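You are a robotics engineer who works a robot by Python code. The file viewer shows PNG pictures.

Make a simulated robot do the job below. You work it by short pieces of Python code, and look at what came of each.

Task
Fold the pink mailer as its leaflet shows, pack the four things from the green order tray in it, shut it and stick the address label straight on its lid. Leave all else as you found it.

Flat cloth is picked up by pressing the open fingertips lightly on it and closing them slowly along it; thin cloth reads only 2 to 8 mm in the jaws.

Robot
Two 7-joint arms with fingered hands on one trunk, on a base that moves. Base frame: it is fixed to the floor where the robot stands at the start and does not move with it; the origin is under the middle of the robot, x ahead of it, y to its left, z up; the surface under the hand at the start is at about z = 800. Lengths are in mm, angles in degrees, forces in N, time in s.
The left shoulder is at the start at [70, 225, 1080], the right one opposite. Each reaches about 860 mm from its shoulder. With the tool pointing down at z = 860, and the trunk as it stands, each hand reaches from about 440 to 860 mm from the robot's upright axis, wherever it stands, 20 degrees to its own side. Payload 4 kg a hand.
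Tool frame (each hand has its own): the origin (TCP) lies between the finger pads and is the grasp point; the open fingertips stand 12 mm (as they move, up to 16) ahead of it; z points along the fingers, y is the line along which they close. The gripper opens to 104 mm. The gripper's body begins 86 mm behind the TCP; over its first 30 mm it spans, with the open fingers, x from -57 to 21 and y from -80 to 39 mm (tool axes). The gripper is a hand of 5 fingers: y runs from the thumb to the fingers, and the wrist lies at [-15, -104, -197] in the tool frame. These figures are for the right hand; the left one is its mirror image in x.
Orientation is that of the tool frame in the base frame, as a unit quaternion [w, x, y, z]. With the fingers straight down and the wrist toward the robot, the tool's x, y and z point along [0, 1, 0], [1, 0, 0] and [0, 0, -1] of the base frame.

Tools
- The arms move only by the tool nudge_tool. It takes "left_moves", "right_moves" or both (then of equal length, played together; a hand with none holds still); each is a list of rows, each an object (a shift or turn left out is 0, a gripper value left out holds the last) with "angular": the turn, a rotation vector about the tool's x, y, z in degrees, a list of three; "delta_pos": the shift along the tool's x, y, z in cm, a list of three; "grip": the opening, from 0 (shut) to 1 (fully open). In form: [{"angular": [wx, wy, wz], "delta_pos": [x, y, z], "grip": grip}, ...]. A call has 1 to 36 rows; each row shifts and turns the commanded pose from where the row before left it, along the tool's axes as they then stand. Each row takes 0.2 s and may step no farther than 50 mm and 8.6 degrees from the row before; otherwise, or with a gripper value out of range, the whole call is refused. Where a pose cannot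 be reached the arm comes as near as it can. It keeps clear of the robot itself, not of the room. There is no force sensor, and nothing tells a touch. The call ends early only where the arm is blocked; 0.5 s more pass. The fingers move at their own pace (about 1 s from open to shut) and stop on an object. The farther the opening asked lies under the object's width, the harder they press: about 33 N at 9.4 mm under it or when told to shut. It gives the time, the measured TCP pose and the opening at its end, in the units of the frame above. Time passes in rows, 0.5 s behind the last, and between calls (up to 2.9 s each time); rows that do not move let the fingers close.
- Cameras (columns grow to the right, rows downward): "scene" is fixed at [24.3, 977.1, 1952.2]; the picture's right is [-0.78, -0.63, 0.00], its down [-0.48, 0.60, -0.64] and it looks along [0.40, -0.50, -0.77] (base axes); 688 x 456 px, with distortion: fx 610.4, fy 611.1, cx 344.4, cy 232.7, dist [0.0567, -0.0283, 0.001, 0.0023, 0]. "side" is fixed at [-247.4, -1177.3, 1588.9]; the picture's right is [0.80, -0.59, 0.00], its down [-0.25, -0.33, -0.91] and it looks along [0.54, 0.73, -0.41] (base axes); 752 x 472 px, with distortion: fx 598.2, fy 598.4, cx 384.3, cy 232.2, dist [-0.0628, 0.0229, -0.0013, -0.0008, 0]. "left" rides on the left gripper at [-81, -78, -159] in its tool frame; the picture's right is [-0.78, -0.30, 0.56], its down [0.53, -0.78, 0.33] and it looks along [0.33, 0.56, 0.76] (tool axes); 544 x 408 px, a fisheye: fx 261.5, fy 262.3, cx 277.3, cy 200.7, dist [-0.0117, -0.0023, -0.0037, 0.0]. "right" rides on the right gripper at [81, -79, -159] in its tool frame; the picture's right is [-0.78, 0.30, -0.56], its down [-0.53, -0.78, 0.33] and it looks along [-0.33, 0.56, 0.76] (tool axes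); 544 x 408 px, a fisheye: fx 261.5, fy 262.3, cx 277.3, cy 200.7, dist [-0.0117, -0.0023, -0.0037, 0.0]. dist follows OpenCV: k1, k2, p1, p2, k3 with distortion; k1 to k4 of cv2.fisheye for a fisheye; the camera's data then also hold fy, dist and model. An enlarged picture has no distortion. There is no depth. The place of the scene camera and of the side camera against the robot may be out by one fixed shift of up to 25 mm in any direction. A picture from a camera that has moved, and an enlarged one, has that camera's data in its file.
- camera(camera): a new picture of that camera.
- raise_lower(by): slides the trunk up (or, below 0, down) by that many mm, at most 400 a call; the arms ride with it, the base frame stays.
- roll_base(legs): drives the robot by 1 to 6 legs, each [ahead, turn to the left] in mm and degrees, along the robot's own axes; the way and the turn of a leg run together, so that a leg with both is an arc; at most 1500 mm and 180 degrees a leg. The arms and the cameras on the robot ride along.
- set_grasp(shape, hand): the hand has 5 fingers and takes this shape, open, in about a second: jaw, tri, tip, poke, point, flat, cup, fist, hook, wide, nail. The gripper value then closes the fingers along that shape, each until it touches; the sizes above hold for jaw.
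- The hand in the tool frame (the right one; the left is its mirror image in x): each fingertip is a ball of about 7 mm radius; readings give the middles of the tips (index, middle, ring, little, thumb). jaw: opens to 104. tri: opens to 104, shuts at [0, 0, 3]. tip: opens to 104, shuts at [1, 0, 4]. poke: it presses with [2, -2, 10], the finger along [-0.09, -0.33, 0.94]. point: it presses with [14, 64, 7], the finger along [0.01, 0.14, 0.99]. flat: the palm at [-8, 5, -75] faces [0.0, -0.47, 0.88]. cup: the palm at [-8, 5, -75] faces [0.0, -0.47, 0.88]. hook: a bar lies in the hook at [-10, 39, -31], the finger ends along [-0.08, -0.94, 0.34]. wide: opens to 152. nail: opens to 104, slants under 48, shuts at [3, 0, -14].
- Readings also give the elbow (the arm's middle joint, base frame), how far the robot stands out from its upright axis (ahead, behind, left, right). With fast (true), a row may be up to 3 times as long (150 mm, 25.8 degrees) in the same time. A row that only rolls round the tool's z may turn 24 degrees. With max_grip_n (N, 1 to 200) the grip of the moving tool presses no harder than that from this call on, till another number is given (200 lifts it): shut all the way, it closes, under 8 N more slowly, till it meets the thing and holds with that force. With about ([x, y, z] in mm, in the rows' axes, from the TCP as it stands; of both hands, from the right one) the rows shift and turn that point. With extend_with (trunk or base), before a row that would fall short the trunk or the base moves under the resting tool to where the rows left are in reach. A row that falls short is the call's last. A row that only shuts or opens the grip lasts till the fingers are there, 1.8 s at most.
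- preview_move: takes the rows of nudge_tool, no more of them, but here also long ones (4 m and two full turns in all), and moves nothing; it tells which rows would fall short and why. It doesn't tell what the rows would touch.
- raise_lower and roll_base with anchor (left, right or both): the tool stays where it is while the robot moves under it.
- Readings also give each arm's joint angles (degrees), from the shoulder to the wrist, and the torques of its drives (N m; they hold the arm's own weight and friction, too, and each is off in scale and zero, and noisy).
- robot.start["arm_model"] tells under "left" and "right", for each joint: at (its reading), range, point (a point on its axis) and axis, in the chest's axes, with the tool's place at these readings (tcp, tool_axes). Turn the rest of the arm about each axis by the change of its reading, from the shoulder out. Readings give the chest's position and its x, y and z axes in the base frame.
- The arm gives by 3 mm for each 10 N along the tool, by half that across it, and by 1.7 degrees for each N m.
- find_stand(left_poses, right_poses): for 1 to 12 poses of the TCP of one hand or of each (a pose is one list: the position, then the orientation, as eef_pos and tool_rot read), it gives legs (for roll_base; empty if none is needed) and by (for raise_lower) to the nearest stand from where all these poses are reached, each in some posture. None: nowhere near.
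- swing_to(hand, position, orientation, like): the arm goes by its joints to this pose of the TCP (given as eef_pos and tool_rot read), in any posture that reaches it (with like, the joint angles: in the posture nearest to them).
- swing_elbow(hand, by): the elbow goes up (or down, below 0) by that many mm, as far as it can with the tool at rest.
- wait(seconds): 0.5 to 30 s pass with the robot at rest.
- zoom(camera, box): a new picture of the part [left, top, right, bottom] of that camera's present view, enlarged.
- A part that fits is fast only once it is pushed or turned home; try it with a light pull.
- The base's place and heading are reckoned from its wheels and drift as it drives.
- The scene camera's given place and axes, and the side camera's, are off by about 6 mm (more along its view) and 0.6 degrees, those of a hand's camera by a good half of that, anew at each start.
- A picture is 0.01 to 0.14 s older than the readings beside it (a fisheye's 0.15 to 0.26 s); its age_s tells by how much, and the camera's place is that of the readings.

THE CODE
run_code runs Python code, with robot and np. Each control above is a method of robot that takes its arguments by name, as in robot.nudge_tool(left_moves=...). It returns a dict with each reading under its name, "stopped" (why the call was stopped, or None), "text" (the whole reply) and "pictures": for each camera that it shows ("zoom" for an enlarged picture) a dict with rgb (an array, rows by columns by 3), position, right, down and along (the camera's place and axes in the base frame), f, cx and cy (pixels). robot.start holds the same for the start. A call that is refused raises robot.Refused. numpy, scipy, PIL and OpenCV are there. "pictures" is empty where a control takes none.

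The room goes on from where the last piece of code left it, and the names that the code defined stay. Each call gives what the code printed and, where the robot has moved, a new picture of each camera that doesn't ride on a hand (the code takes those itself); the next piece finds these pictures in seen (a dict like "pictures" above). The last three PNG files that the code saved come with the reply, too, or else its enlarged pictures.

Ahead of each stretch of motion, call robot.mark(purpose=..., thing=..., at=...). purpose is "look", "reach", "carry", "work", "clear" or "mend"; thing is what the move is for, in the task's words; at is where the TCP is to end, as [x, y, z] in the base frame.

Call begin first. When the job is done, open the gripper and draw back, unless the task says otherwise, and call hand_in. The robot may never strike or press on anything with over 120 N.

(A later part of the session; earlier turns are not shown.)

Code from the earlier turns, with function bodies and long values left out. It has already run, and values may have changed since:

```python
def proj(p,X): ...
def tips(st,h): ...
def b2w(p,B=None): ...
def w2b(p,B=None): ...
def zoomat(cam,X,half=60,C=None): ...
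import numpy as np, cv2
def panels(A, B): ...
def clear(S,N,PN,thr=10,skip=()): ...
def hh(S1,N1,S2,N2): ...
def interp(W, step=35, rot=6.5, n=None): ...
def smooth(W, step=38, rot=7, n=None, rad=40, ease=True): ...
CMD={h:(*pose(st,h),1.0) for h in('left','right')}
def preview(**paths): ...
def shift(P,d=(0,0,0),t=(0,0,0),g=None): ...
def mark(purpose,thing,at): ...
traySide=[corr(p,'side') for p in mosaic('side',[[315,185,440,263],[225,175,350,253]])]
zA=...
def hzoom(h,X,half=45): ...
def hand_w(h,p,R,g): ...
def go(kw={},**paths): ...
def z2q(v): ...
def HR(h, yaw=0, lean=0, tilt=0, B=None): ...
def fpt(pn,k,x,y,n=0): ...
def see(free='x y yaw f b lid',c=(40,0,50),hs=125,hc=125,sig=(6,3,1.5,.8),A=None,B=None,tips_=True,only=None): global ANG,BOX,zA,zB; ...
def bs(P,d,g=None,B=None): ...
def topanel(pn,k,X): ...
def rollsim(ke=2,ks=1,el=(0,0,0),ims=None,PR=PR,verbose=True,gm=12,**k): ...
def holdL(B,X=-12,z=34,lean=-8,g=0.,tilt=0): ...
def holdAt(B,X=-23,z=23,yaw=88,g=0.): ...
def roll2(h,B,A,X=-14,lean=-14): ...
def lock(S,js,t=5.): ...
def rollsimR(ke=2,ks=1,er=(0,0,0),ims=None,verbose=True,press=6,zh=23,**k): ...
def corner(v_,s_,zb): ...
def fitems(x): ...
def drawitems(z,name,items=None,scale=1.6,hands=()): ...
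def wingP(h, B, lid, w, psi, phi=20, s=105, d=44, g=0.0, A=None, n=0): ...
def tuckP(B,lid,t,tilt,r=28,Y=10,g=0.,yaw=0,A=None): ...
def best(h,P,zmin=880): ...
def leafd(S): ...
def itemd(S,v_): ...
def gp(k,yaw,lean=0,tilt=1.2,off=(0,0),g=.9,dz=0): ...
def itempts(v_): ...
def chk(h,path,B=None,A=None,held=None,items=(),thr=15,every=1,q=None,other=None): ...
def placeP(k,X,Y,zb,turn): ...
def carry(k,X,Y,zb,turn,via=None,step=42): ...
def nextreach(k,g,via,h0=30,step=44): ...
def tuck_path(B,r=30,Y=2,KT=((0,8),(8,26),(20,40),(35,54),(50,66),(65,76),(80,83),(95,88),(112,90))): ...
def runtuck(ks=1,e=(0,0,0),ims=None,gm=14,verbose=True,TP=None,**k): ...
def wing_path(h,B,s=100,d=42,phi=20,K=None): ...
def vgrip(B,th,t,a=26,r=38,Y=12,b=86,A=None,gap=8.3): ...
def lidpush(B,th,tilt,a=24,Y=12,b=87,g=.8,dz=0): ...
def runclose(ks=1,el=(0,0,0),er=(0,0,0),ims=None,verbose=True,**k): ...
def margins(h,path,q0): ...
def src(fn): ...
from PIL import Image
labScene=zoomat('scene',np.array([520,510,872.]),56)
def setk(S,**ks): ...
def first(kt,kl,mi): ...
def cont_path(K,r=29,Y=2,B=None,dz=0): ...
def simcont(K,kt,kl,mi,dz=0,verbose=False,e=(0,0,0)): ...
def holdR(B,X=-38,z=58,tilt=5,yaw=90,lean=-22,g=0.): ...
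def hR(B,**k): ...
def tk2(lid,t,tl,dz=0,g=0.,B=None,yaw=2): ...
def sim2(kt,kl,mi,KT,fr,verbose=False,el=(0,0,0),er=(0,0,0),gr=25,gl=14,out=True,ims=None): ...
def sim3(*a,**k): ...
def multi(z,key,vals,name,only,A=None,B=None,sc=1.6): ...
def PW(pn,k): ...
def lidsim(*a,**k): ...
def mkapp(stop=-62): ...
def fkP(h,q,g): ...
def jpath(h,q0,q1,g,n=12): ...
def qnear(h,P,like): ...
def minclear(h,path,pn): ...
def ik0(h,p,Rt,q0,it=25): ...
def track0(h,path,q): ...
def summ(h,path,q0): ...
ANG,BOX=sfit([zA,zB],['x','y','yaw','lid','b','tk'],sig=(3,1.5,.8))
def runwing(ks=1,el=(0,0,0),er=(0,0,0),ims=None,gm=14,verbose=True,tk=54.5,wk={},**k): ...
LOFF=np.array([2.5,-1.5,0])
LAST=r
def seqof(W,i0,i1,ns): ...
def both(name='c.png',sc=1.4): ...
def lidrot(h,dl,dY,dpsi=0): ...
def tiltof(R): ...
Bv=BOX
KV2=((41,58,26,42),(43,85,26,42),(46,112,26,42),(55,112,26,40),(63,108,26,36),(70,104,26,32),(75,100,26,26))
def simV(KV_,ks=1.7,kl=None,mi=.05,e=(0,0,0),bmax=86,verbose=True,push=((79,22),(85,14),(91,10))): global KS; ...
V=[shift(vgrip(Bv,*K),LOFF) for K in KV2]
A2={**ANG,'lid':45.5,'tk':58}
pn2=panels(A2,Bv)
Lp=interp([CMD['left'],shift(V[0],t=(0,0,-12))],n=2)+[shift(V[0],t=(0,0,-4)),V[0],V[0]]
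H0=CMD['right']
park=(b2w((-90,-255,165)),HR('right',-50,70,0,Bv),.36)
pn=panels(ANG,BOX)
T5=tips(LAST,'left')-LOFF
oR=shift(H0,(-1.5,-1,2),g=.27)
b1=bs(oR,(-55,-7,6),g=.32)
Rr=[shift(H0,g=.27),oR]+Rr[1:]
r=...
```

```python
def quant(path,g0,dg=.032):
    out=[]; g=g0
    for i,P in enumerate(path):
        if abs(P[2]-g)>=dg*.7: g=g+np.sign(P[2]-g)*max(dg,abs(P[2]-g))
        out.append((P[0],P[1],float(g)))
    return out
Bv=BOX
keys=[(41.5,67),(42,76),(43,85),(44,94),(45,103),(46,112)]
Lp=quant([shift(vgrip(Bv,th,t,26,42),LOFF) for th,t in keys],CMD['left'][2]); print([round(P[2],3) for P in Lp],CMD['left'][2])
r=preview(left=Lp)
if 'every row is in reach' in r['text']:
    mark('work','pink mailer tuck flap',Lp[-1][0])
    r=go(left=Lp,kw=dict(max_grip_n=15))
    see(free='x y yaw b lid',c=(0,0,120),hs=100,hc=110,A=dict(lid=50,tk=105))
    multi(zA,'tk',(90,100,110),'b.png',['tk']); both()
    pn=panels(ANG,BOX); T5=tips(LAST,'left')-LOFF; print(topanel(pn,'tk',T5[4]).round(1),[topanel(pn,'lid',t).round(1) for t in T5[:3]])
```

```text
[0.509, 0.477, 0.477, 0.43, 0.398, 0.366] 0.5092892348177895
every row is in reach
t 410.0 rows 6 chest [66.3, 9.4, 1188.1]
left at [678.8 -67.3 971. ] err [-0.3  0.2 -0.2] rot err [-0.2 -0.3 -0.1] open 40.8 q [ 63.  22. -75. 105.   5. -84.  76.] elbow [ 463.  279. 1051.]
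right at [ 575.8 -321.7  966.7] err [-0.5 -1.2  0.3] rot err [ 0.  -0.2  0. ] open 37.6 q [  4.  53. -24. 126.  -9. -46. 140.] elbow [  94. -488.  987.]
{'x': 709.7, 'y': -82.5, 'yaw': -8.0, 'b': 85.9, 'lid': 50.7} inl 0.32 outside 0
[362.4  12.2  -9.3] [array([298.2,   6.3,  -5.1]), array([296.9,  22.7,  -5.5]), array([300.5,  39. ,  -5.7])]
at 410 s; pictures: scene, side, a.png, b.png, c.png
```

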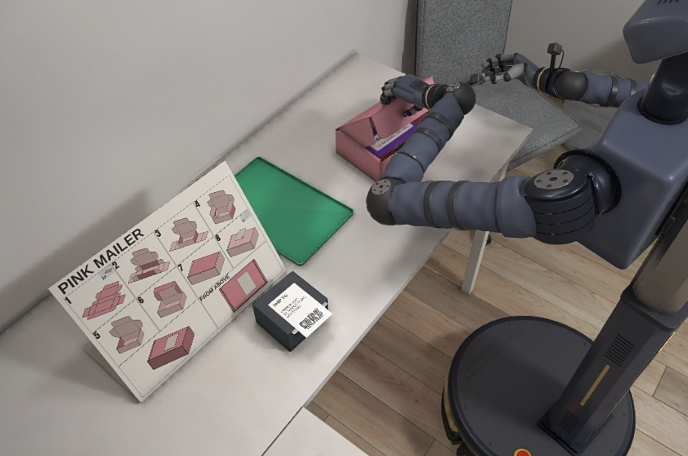

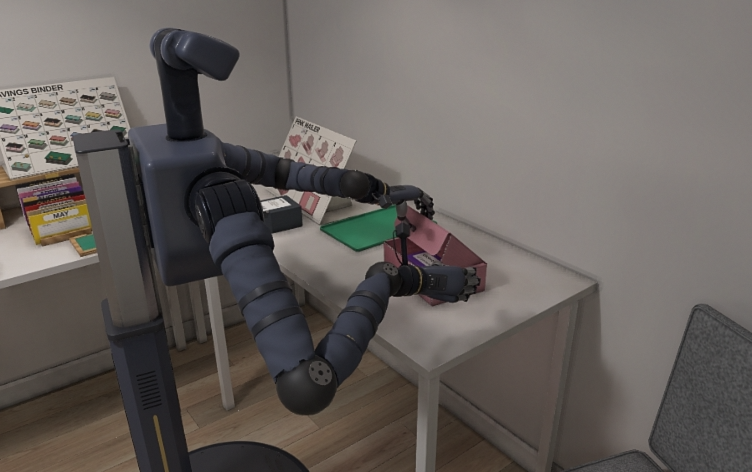

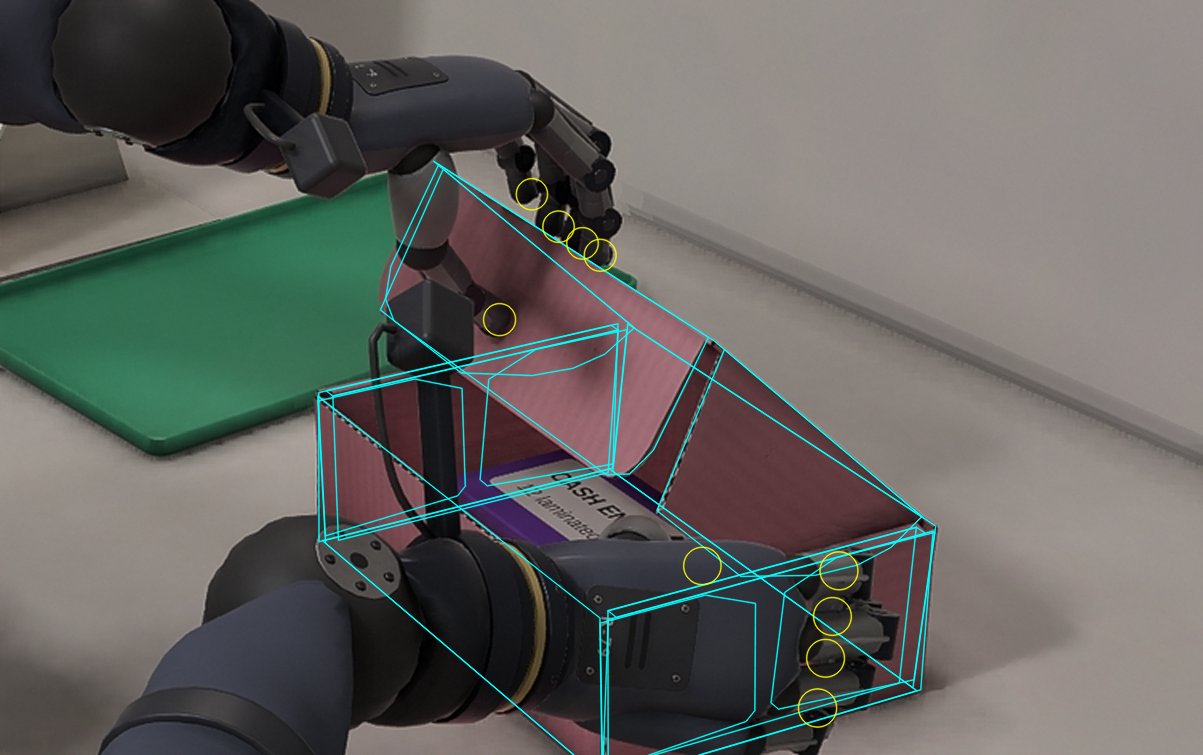

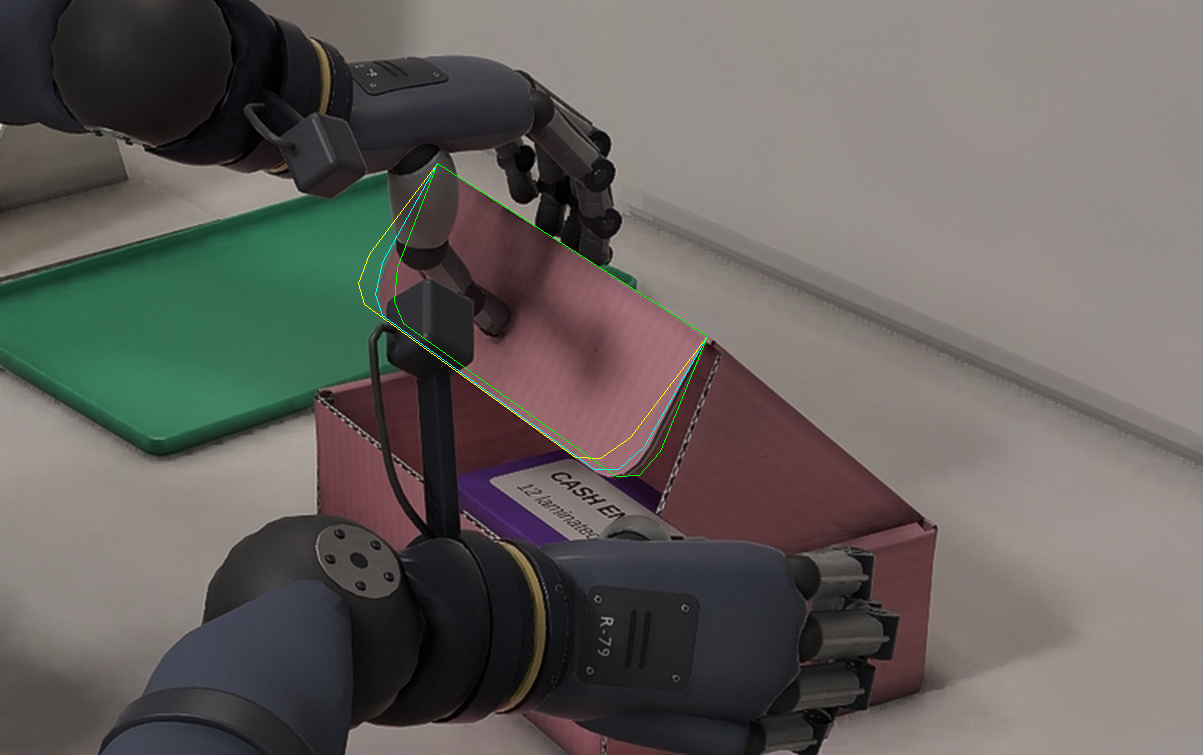

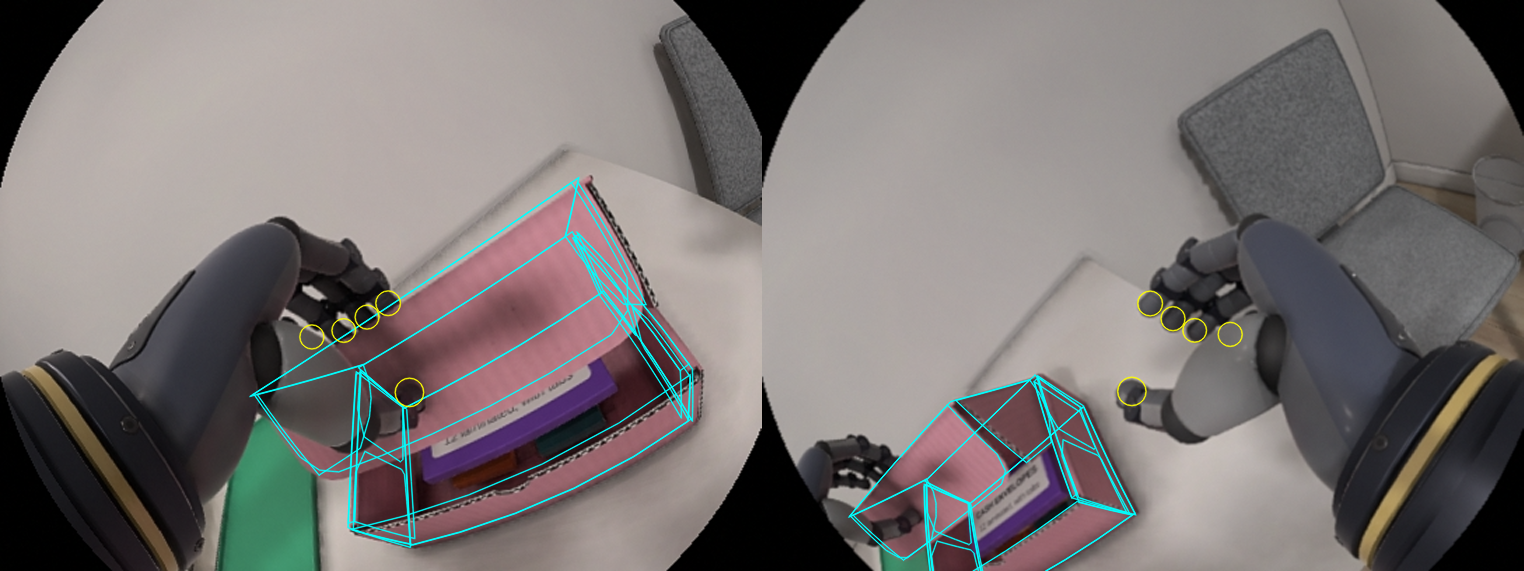

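```python
ANG['tk']=102.; Bw=BOX; A0={**ANG}; P0c=CMD['left']
def rigid(dl,P=None,g=None):
    P=P or P0c; o0,R0_,_=panels(A0,Bw)['lid']; o1_,R1_,_=panels({**A0,'lid':A0['lid']+dl},Bw)['lid']; Q=R1_@R0_.T
    return (o1_+Q@(P[0]-o0),Q@P[1],P[2] if g is None else g)
Lp=[rigid(d) for d in(4,8,12,15,18,21)]
for d,P in zip((12,15,18,21),Lp[2:]):
    pn=panels({**A0,'lid':A0['lid']+d},Bw); print(d,tiltof(P[1]),'tip',w2b(fpt(pn,'tk',319+72,0)).round(1),[c for c in clear(*hand_w('left',*P),pn,30) if c[:2] in('f:','ol','il')],hh(*hand_w('left',*P),*hand_w('right',*CMD['right'])))
summ('left',[P0c]+Lp,np.array(LAST['left_joint angles'],float))
r=preview(left=Lp)
if 'every row is in reach' in r['text']:
    mark('work','pink mailer lid',Lp[-1][0])
    r=go(left=Lp,kw=dict(max_grip_n=15))
    see(free='x y yaw b lid',c=(-10,0,90),hs=95,hc=100,A=dict(lid=71,tk=102,wl=89,wr=89))
    both()
    pn=panels(ANG,BOX); T5=tips(LAST,'left')-LOFF; print(topanel(pn,'tk',T5[4]).round(1),[topanel(pn,'lid',t).round(1) for t in T5[:3]])
```

```text
12 38 tip [-72.9   0.   95.4] [] 157(cam-th)
15 41 tip [-73.5  -0.   87.1] ['f:thT 30'] 157(cam-th)
18 44 tip [-73.6  -0.   78.7] ['f:thT 21'] 158(cam-th)
21 47 tip [-73.3  -0.   70.3] ['f:thT 12'] 160(cam-th)
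left margins [106.  45.  59.  36. 134.  30.  80.] q6 -85.0 -83.0 err 0.0 elz 1005.0 |ely| 270.0 end [  54.   23.  -88.  106.  -30.  -83.   92.    0.  436.  291. 1005.]
every row is in reach
t 411.7 rows 6 chest [67.4, 7.5, 1190.1]
left at [655.1 -65.1 920.6] err [-0.1 -1.  -2. ] rot err [ 0.1 -0.1 -0.2] open 38.2 q [ 53.  23. -88. 105. -31. -83.  92.] elbow [ 437.  290. 1004.]
right at [ 576.  -321.5  967.1] err [-0.3 -1.   0.7] rot err [ 0.  -0.3  0.1] open 37.6 q [  4.  53. -24. 126.  -9. -46. 140.] elbow [  92. -486.  991.]
{'x': 714.8, 'y': -83.3, 'yaw': -8.2, 'b': 85.9, 'lid': 73.0} inl 0.36 outside 24
[362.1  10.6 -12. ] [array([302. ,   4.3,  -4.8]), array([301.5,  21.6,  -5.8]), array([305.2,  37.7,  -4.9])]
at 412 s; pictures: scene, side, a.png, b.png, c.png
```

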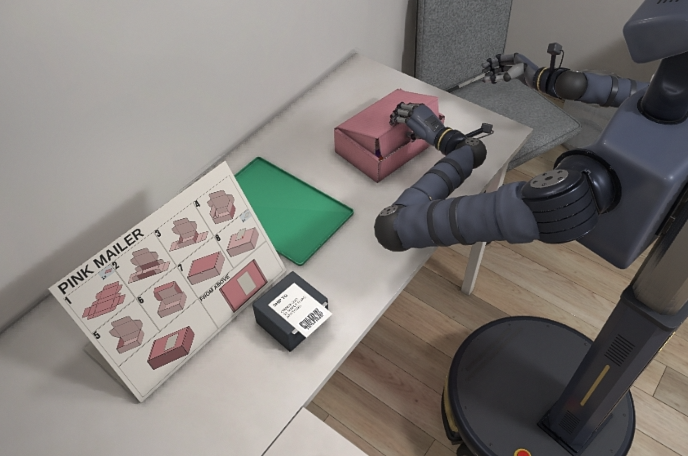

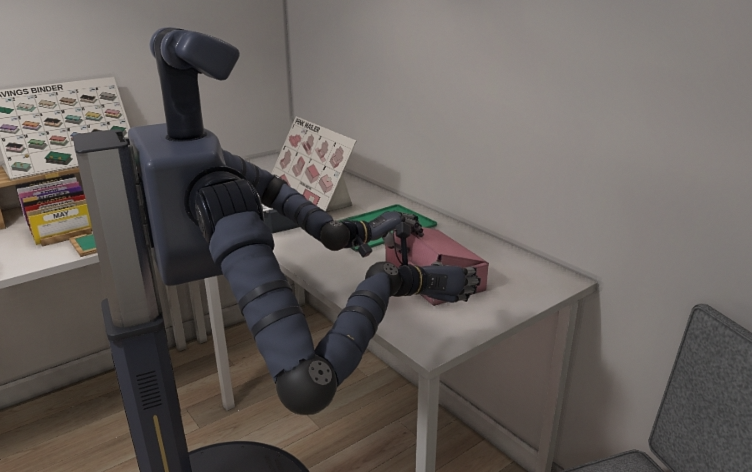

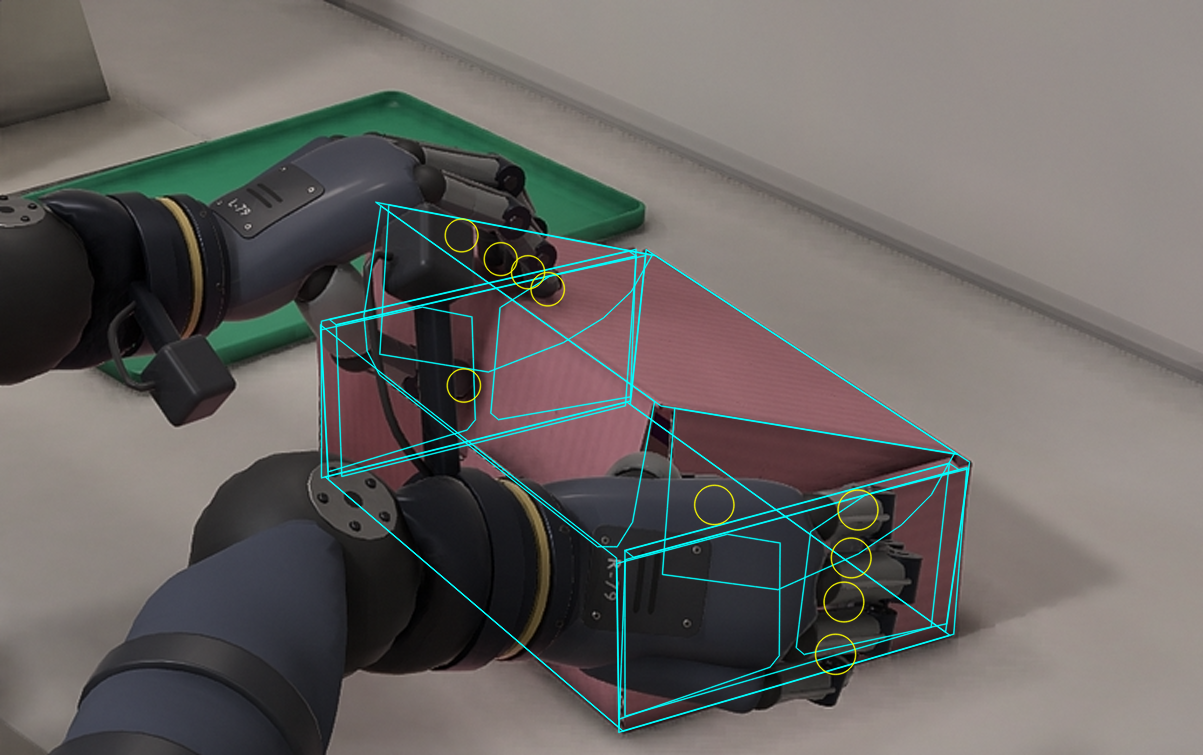

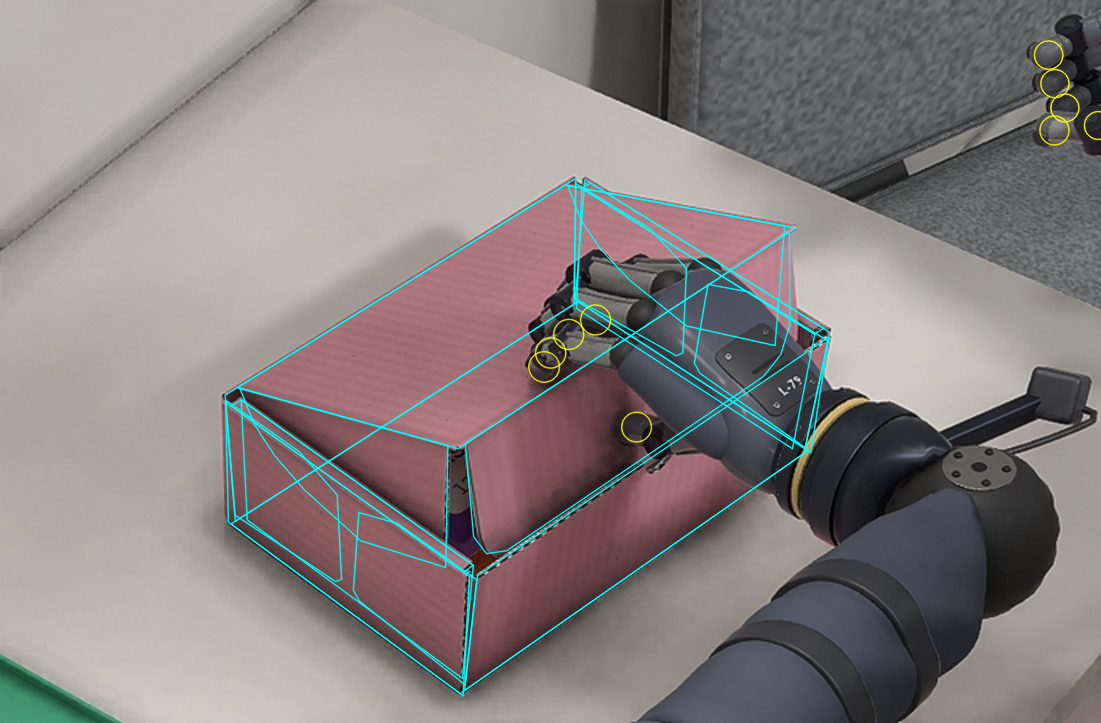

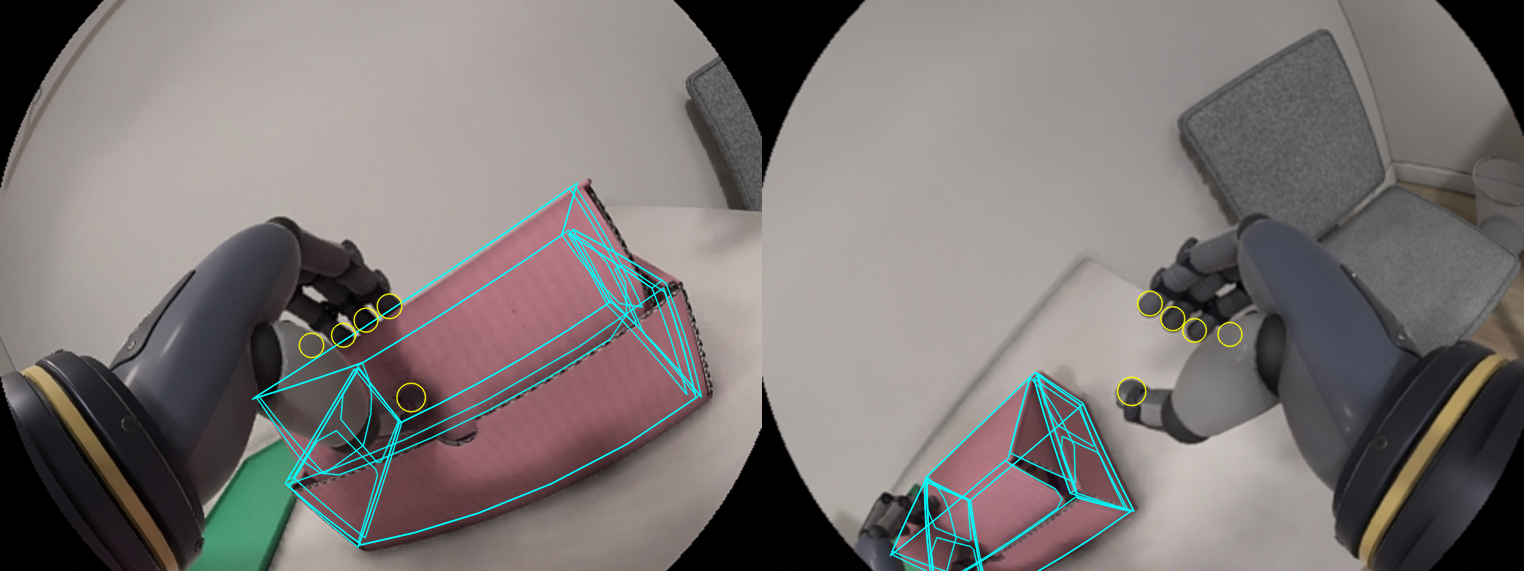

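```python
Bw=BOX; ANG['tk']=104.
def lp(th,tl,g,dz=-1): return shift(lidpush(Bw,th,tl,a=18.5,Y=10.5,b=86,g=g,dz=dz),LOFF)
print(lp(69,47,.366)[0].round(1),CMD['left'][0].round(1))
KP=((69.7,42,.41),(71,36,.46),(73,30,.51),(76,25,.55),(80,20,.55),(84,16,.55),(88,13,.55),(91,12,.55))
Lp=[lp(*k) for k in KP]
for k,P in zip(KP,Lp):
    pn=panels({**ANG,'lid':k[0]+4,'tk':98 if k[0]<80 else 90},Bw); print(k,clear(*hand_w('left',*shift(P,-LOFF)),pn,25))
summ('left',[CMD['left']]+Lp,np.array(LAST['left_joint angles'],float))
r=preview(left=Lp)
```

```text
[657.1 -65.6 922.5] [655.2 -64.1 922.6]
(69.7, 42, 0.41) ['f:thT 9', 'lid:ixT -2', 'tk:thT 6']
(71, 36, 0.46) ['f:thT 11', 'lid:ixT -2', 'tk:ixT 10']
(73, 30, 0.51) ['f:thT 16', 'lid:ixT -2', 'tk:ixT 10']
(76, 25, 0.55) ['f:thT 22', 'lid:ixT -2', 'tk:ixT 11']
(80, 20, 0.55) ['lid:ixT -1', 'tk:ixT 11']
(84, 16, 0.55) ['lid:mdT -1', 'tk:ixT 11']
(88, 13, 0.55) ['f:ixT 25', 'lid:mdT -1', 'tk:ixT 11']
(91, 12, 0.55) ['f:ixT 22', 'lid:mdT -1', 'tk:ixT 11']
left margins [113.  45.  60.  35. 134.  28.  80.] q6 -87.0 -83.0 err 0.0 elz 1005.0 |ely| 272.0 end [  56.   22.  -75.  104.   12.  -86.   76.    0.  449.  280. 1021.]
every row is in reach
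at 412 s; pictures: scene, side
```

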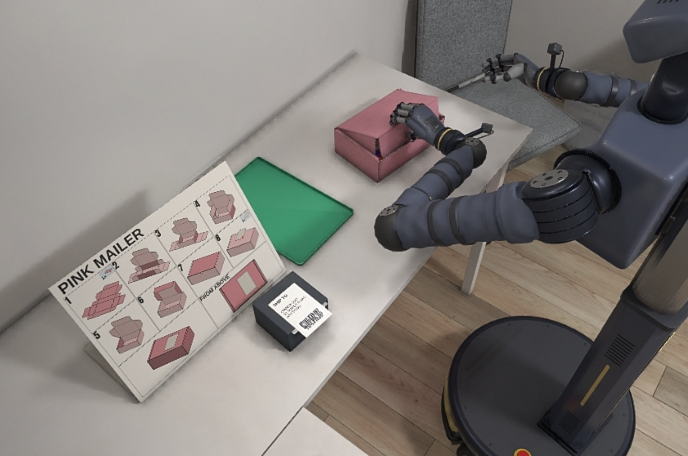

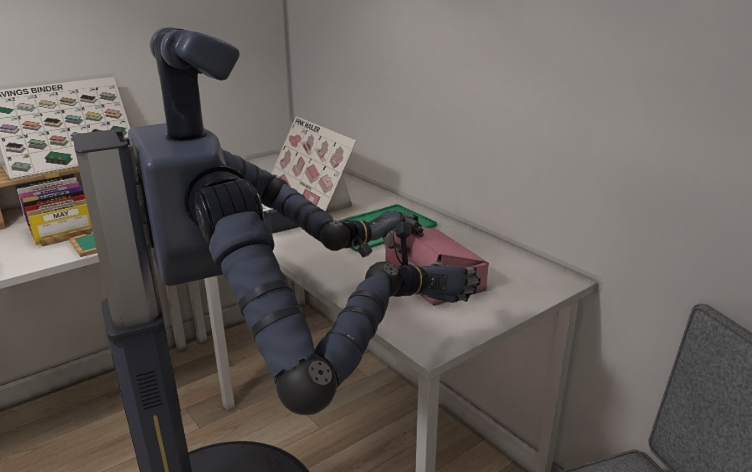

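```python
mark('work','pink mailer lid',Lp[-1][0])
r=go(left=Lp,kw=dict(max_grip_n=15))
see(free='x y yaw b lid',c=(-10,0,60),hs=85,hc=90,A=dict(lid=93,tk=88,wl=90,wr=90))
both()
pn=panels(ANG,BOX); T5=tips(LAST,'left')-LOFF; print([topanel(pn,'lid',t).round(1) for t in T5[:3]],[w2b(t).round(1) for t in T5])
```

```text
t 413.8 rows 8 chest [67.9, 7.4, 1190.2]
left at [631.2 -61.9 883.2] err [ 1.3 -0.2  0.1] rot err [-0.1 -0.6  0. ] open 57.4 q [ 56.  22. -76. 104.  12. -86.  76.] elbow [ 450.  281. 1019.]
right at [ 576.3 -321.6  966.9] err [ 0.  -1.1  0.5] rot err [ 0.  -0.2  0. ] open 37.6 q [  4.  53. -24. 126.  -9. -46. 140.] elbow [  92. -486.  991.]
{'x': 715.4, 'y': -83.6, 'yaw': -8.2, 'b': 85.3, 'lid': 106.3} inl 0.36 outside 7
[array([296.5,   5.1, -33.9]), array([296.4,  20.9, -33.5]), array([297.1,  37.7, -38.2])] [array([-53.1,   5.1,  85.9]), array([-52.9,  20.9,  85.5]), array([-54.5,  37.7,  90. ]), array([-54.7,  53.3, 101.6]), array([-124. ,   10.7,   70.2])]
at 414 s; pictures: scene, side, a.png, b.png, c.png
```

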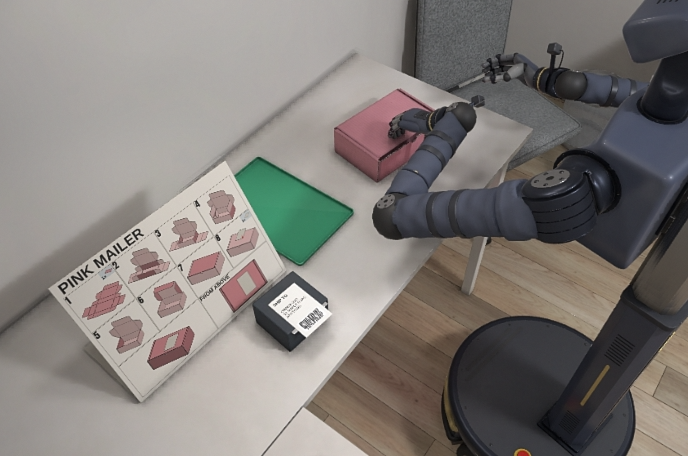

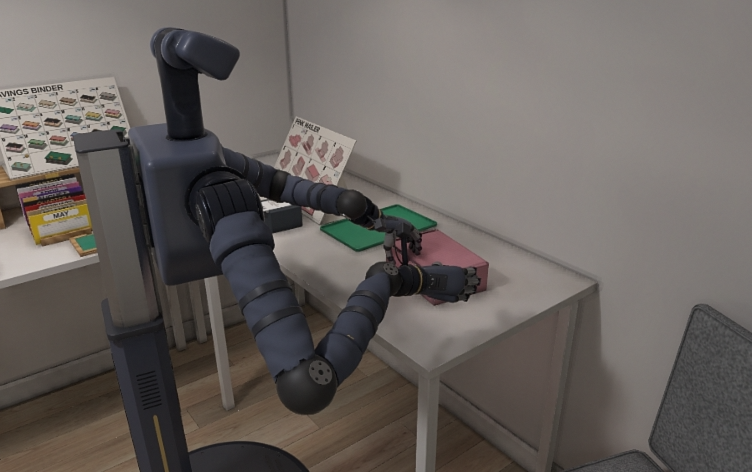

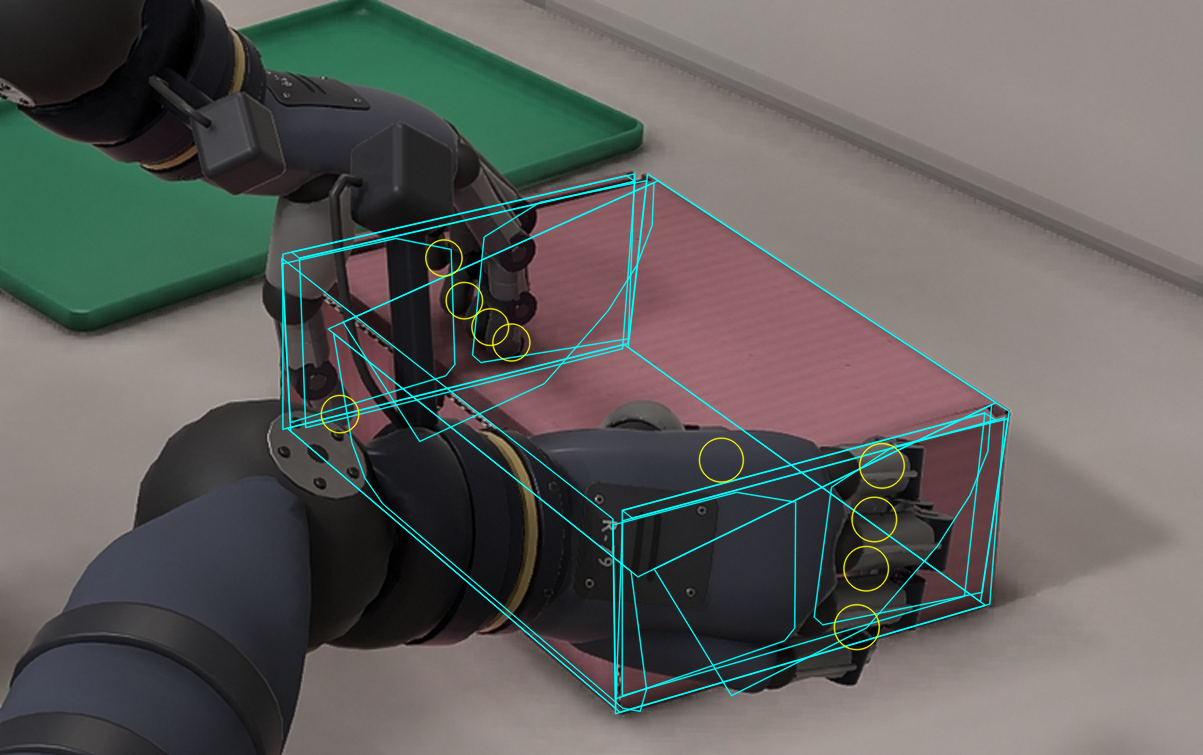

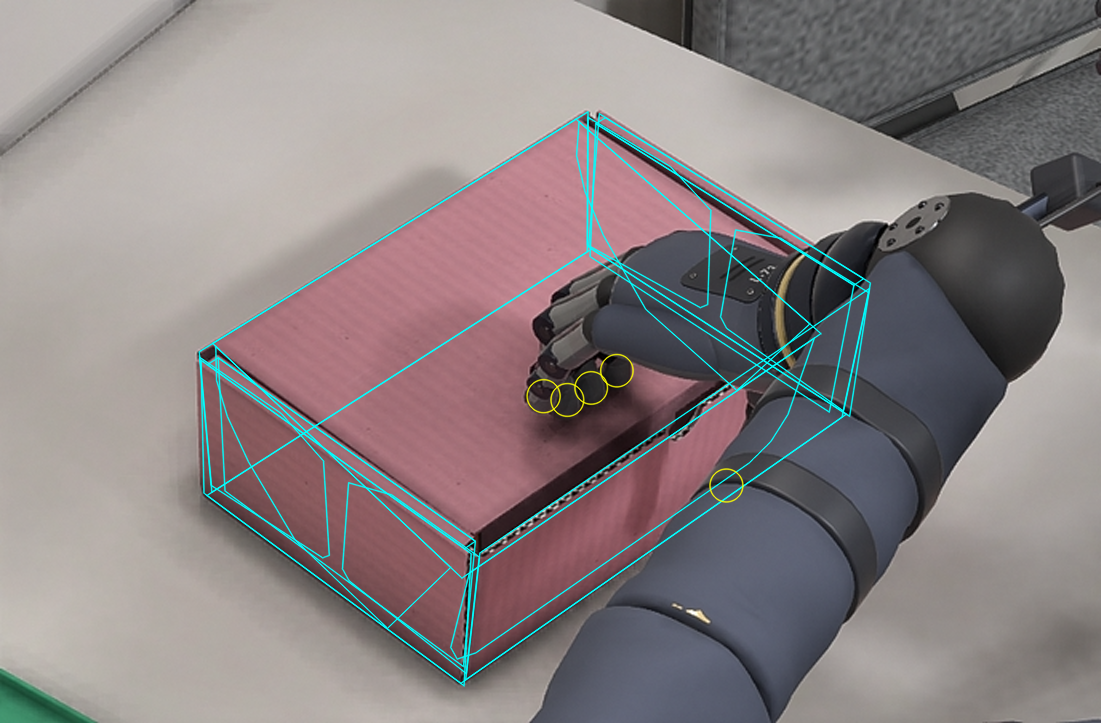

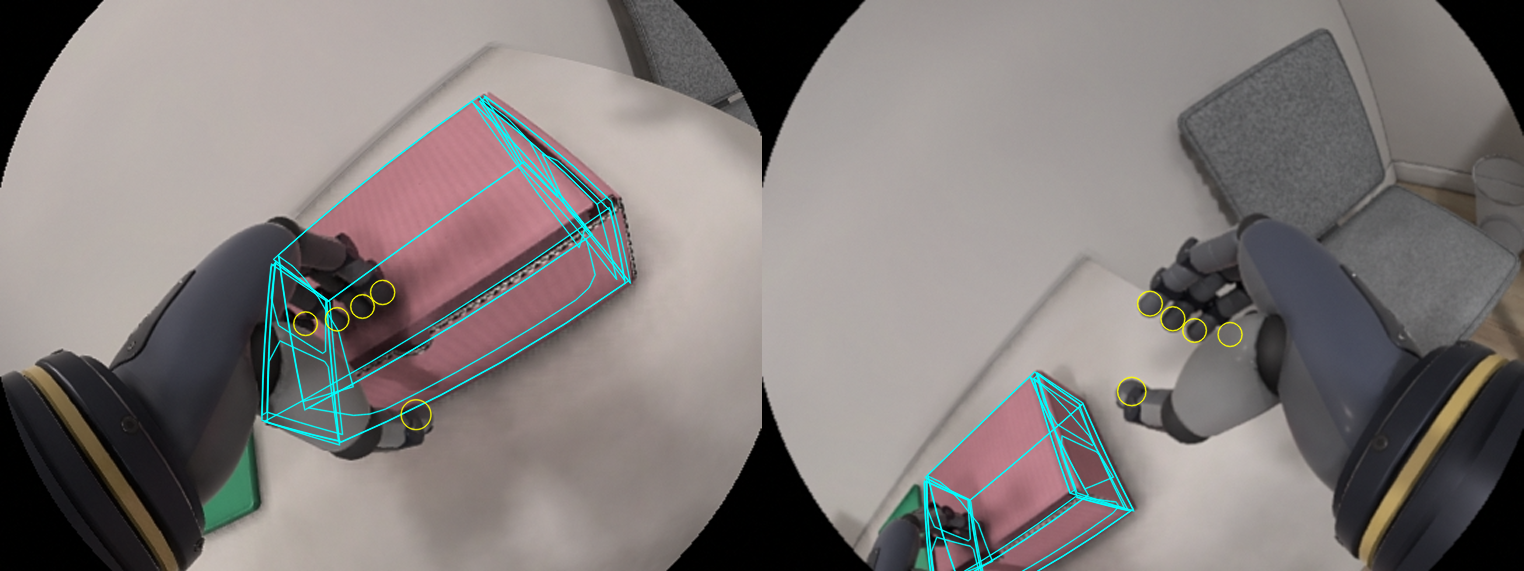

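```python
ANG['lid']=94.5
z1=zoomat('scene',b2w([-40,80,70]),42); multi(z1,'lid',(91,94.7,98),'a.png',['lid'])
z2=hzoom('left',b2w([-70,-80,75]),60); Image.fromarray(z2['rgb']).resize((1088,816),Image.LANCZOS).save('b.png')
z3=hzoom('right',b2w([-20,-60,75]),75); Image.fromarray(z3['rgb']).resize((1088,816),Image.LANCZOS).save('c.png')
print(np.round(LAST['left_joint torques'],1) if 'left_joint torques' in LAST else [k for k in LAST if 'torq' in k])
```

```text
[12.3  1.5  4.   1.4 -0.3  0.4 -0.1]
at 414 s; pictures: a.png, b.png, c.png
```

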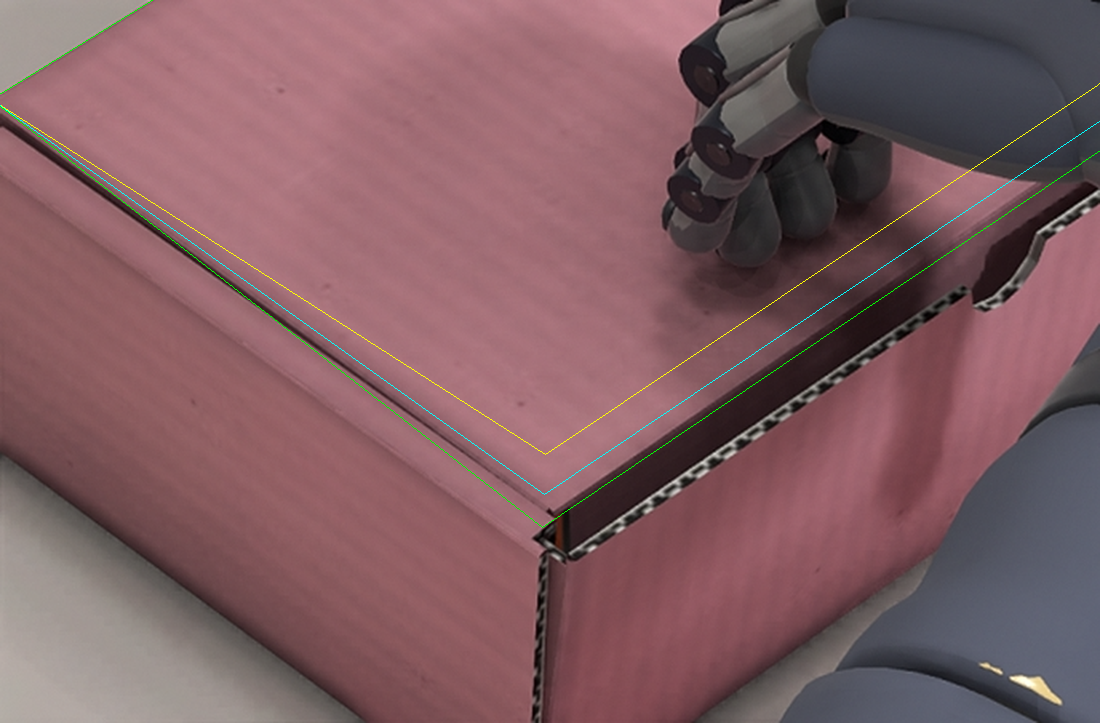

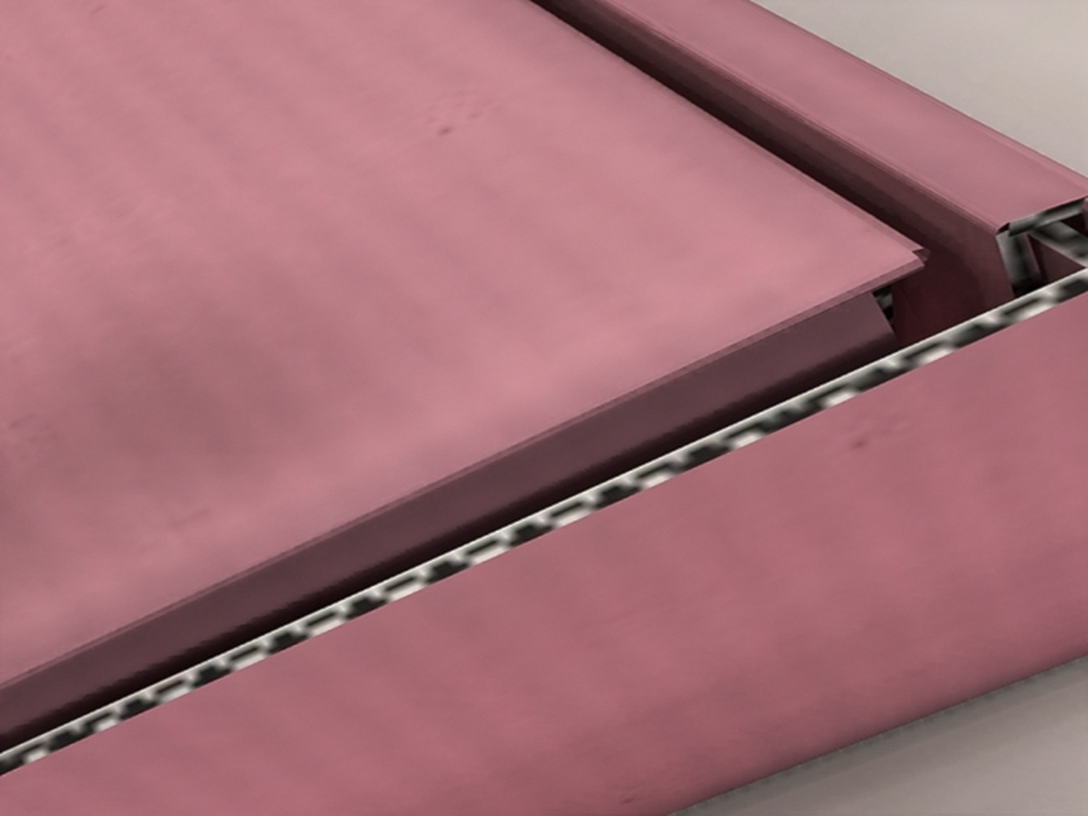

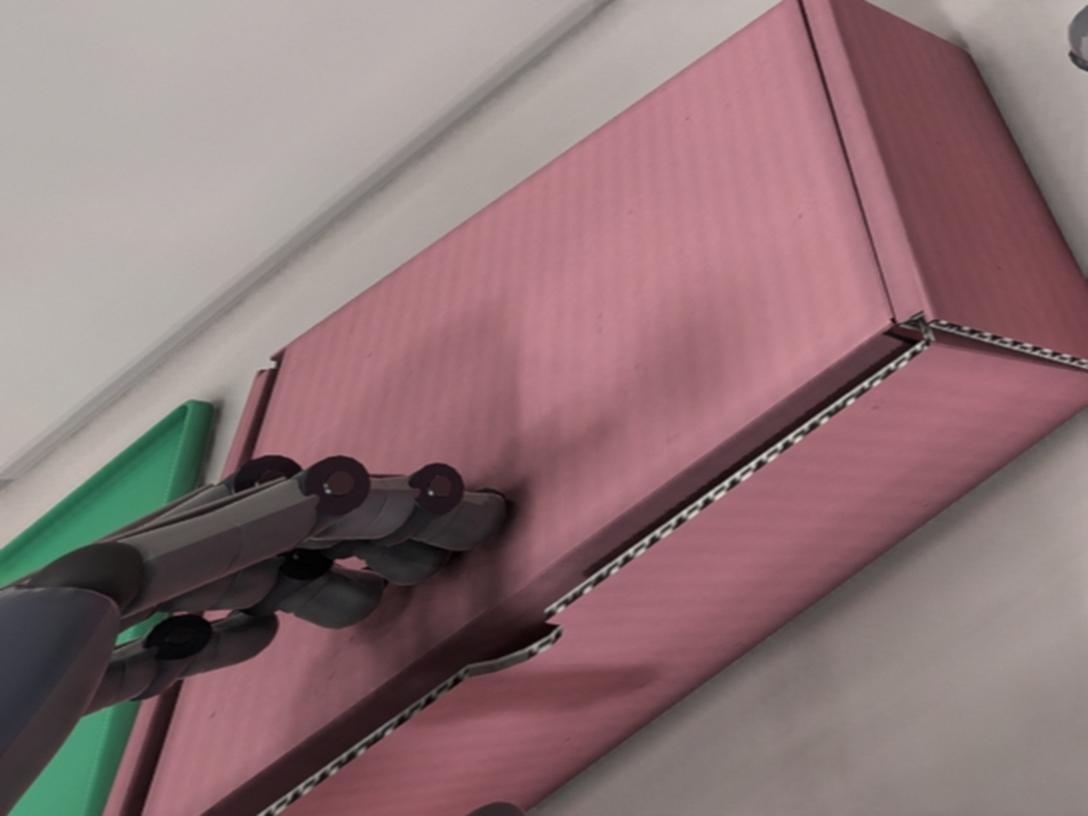

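```python
ANG['lid']=96.
labSide=zoomat('side',np.array([520,510,872.]),45)
Image.fromarray(labSide['rgb']).resize((1128,708),Image.LANCZOS).save('a.png')
zz=traySide[-1]; print(zz['rgb'].shape,zz['f'],proj(zz,np.array([[520,510,872.]])))
Image.fromarray(zz['rgb']).resize((1504,944),Image.LANCZOS).save('b.png')
Image.fromarray(labScene['rgb']).resize((1376,912),Image.LANCZOS).save('c.png')
```

```text
(472, 752, 3) 3581.2 [[273.59 185.51]]
at 414 s; pictures: a.png, b.png, c.png
```

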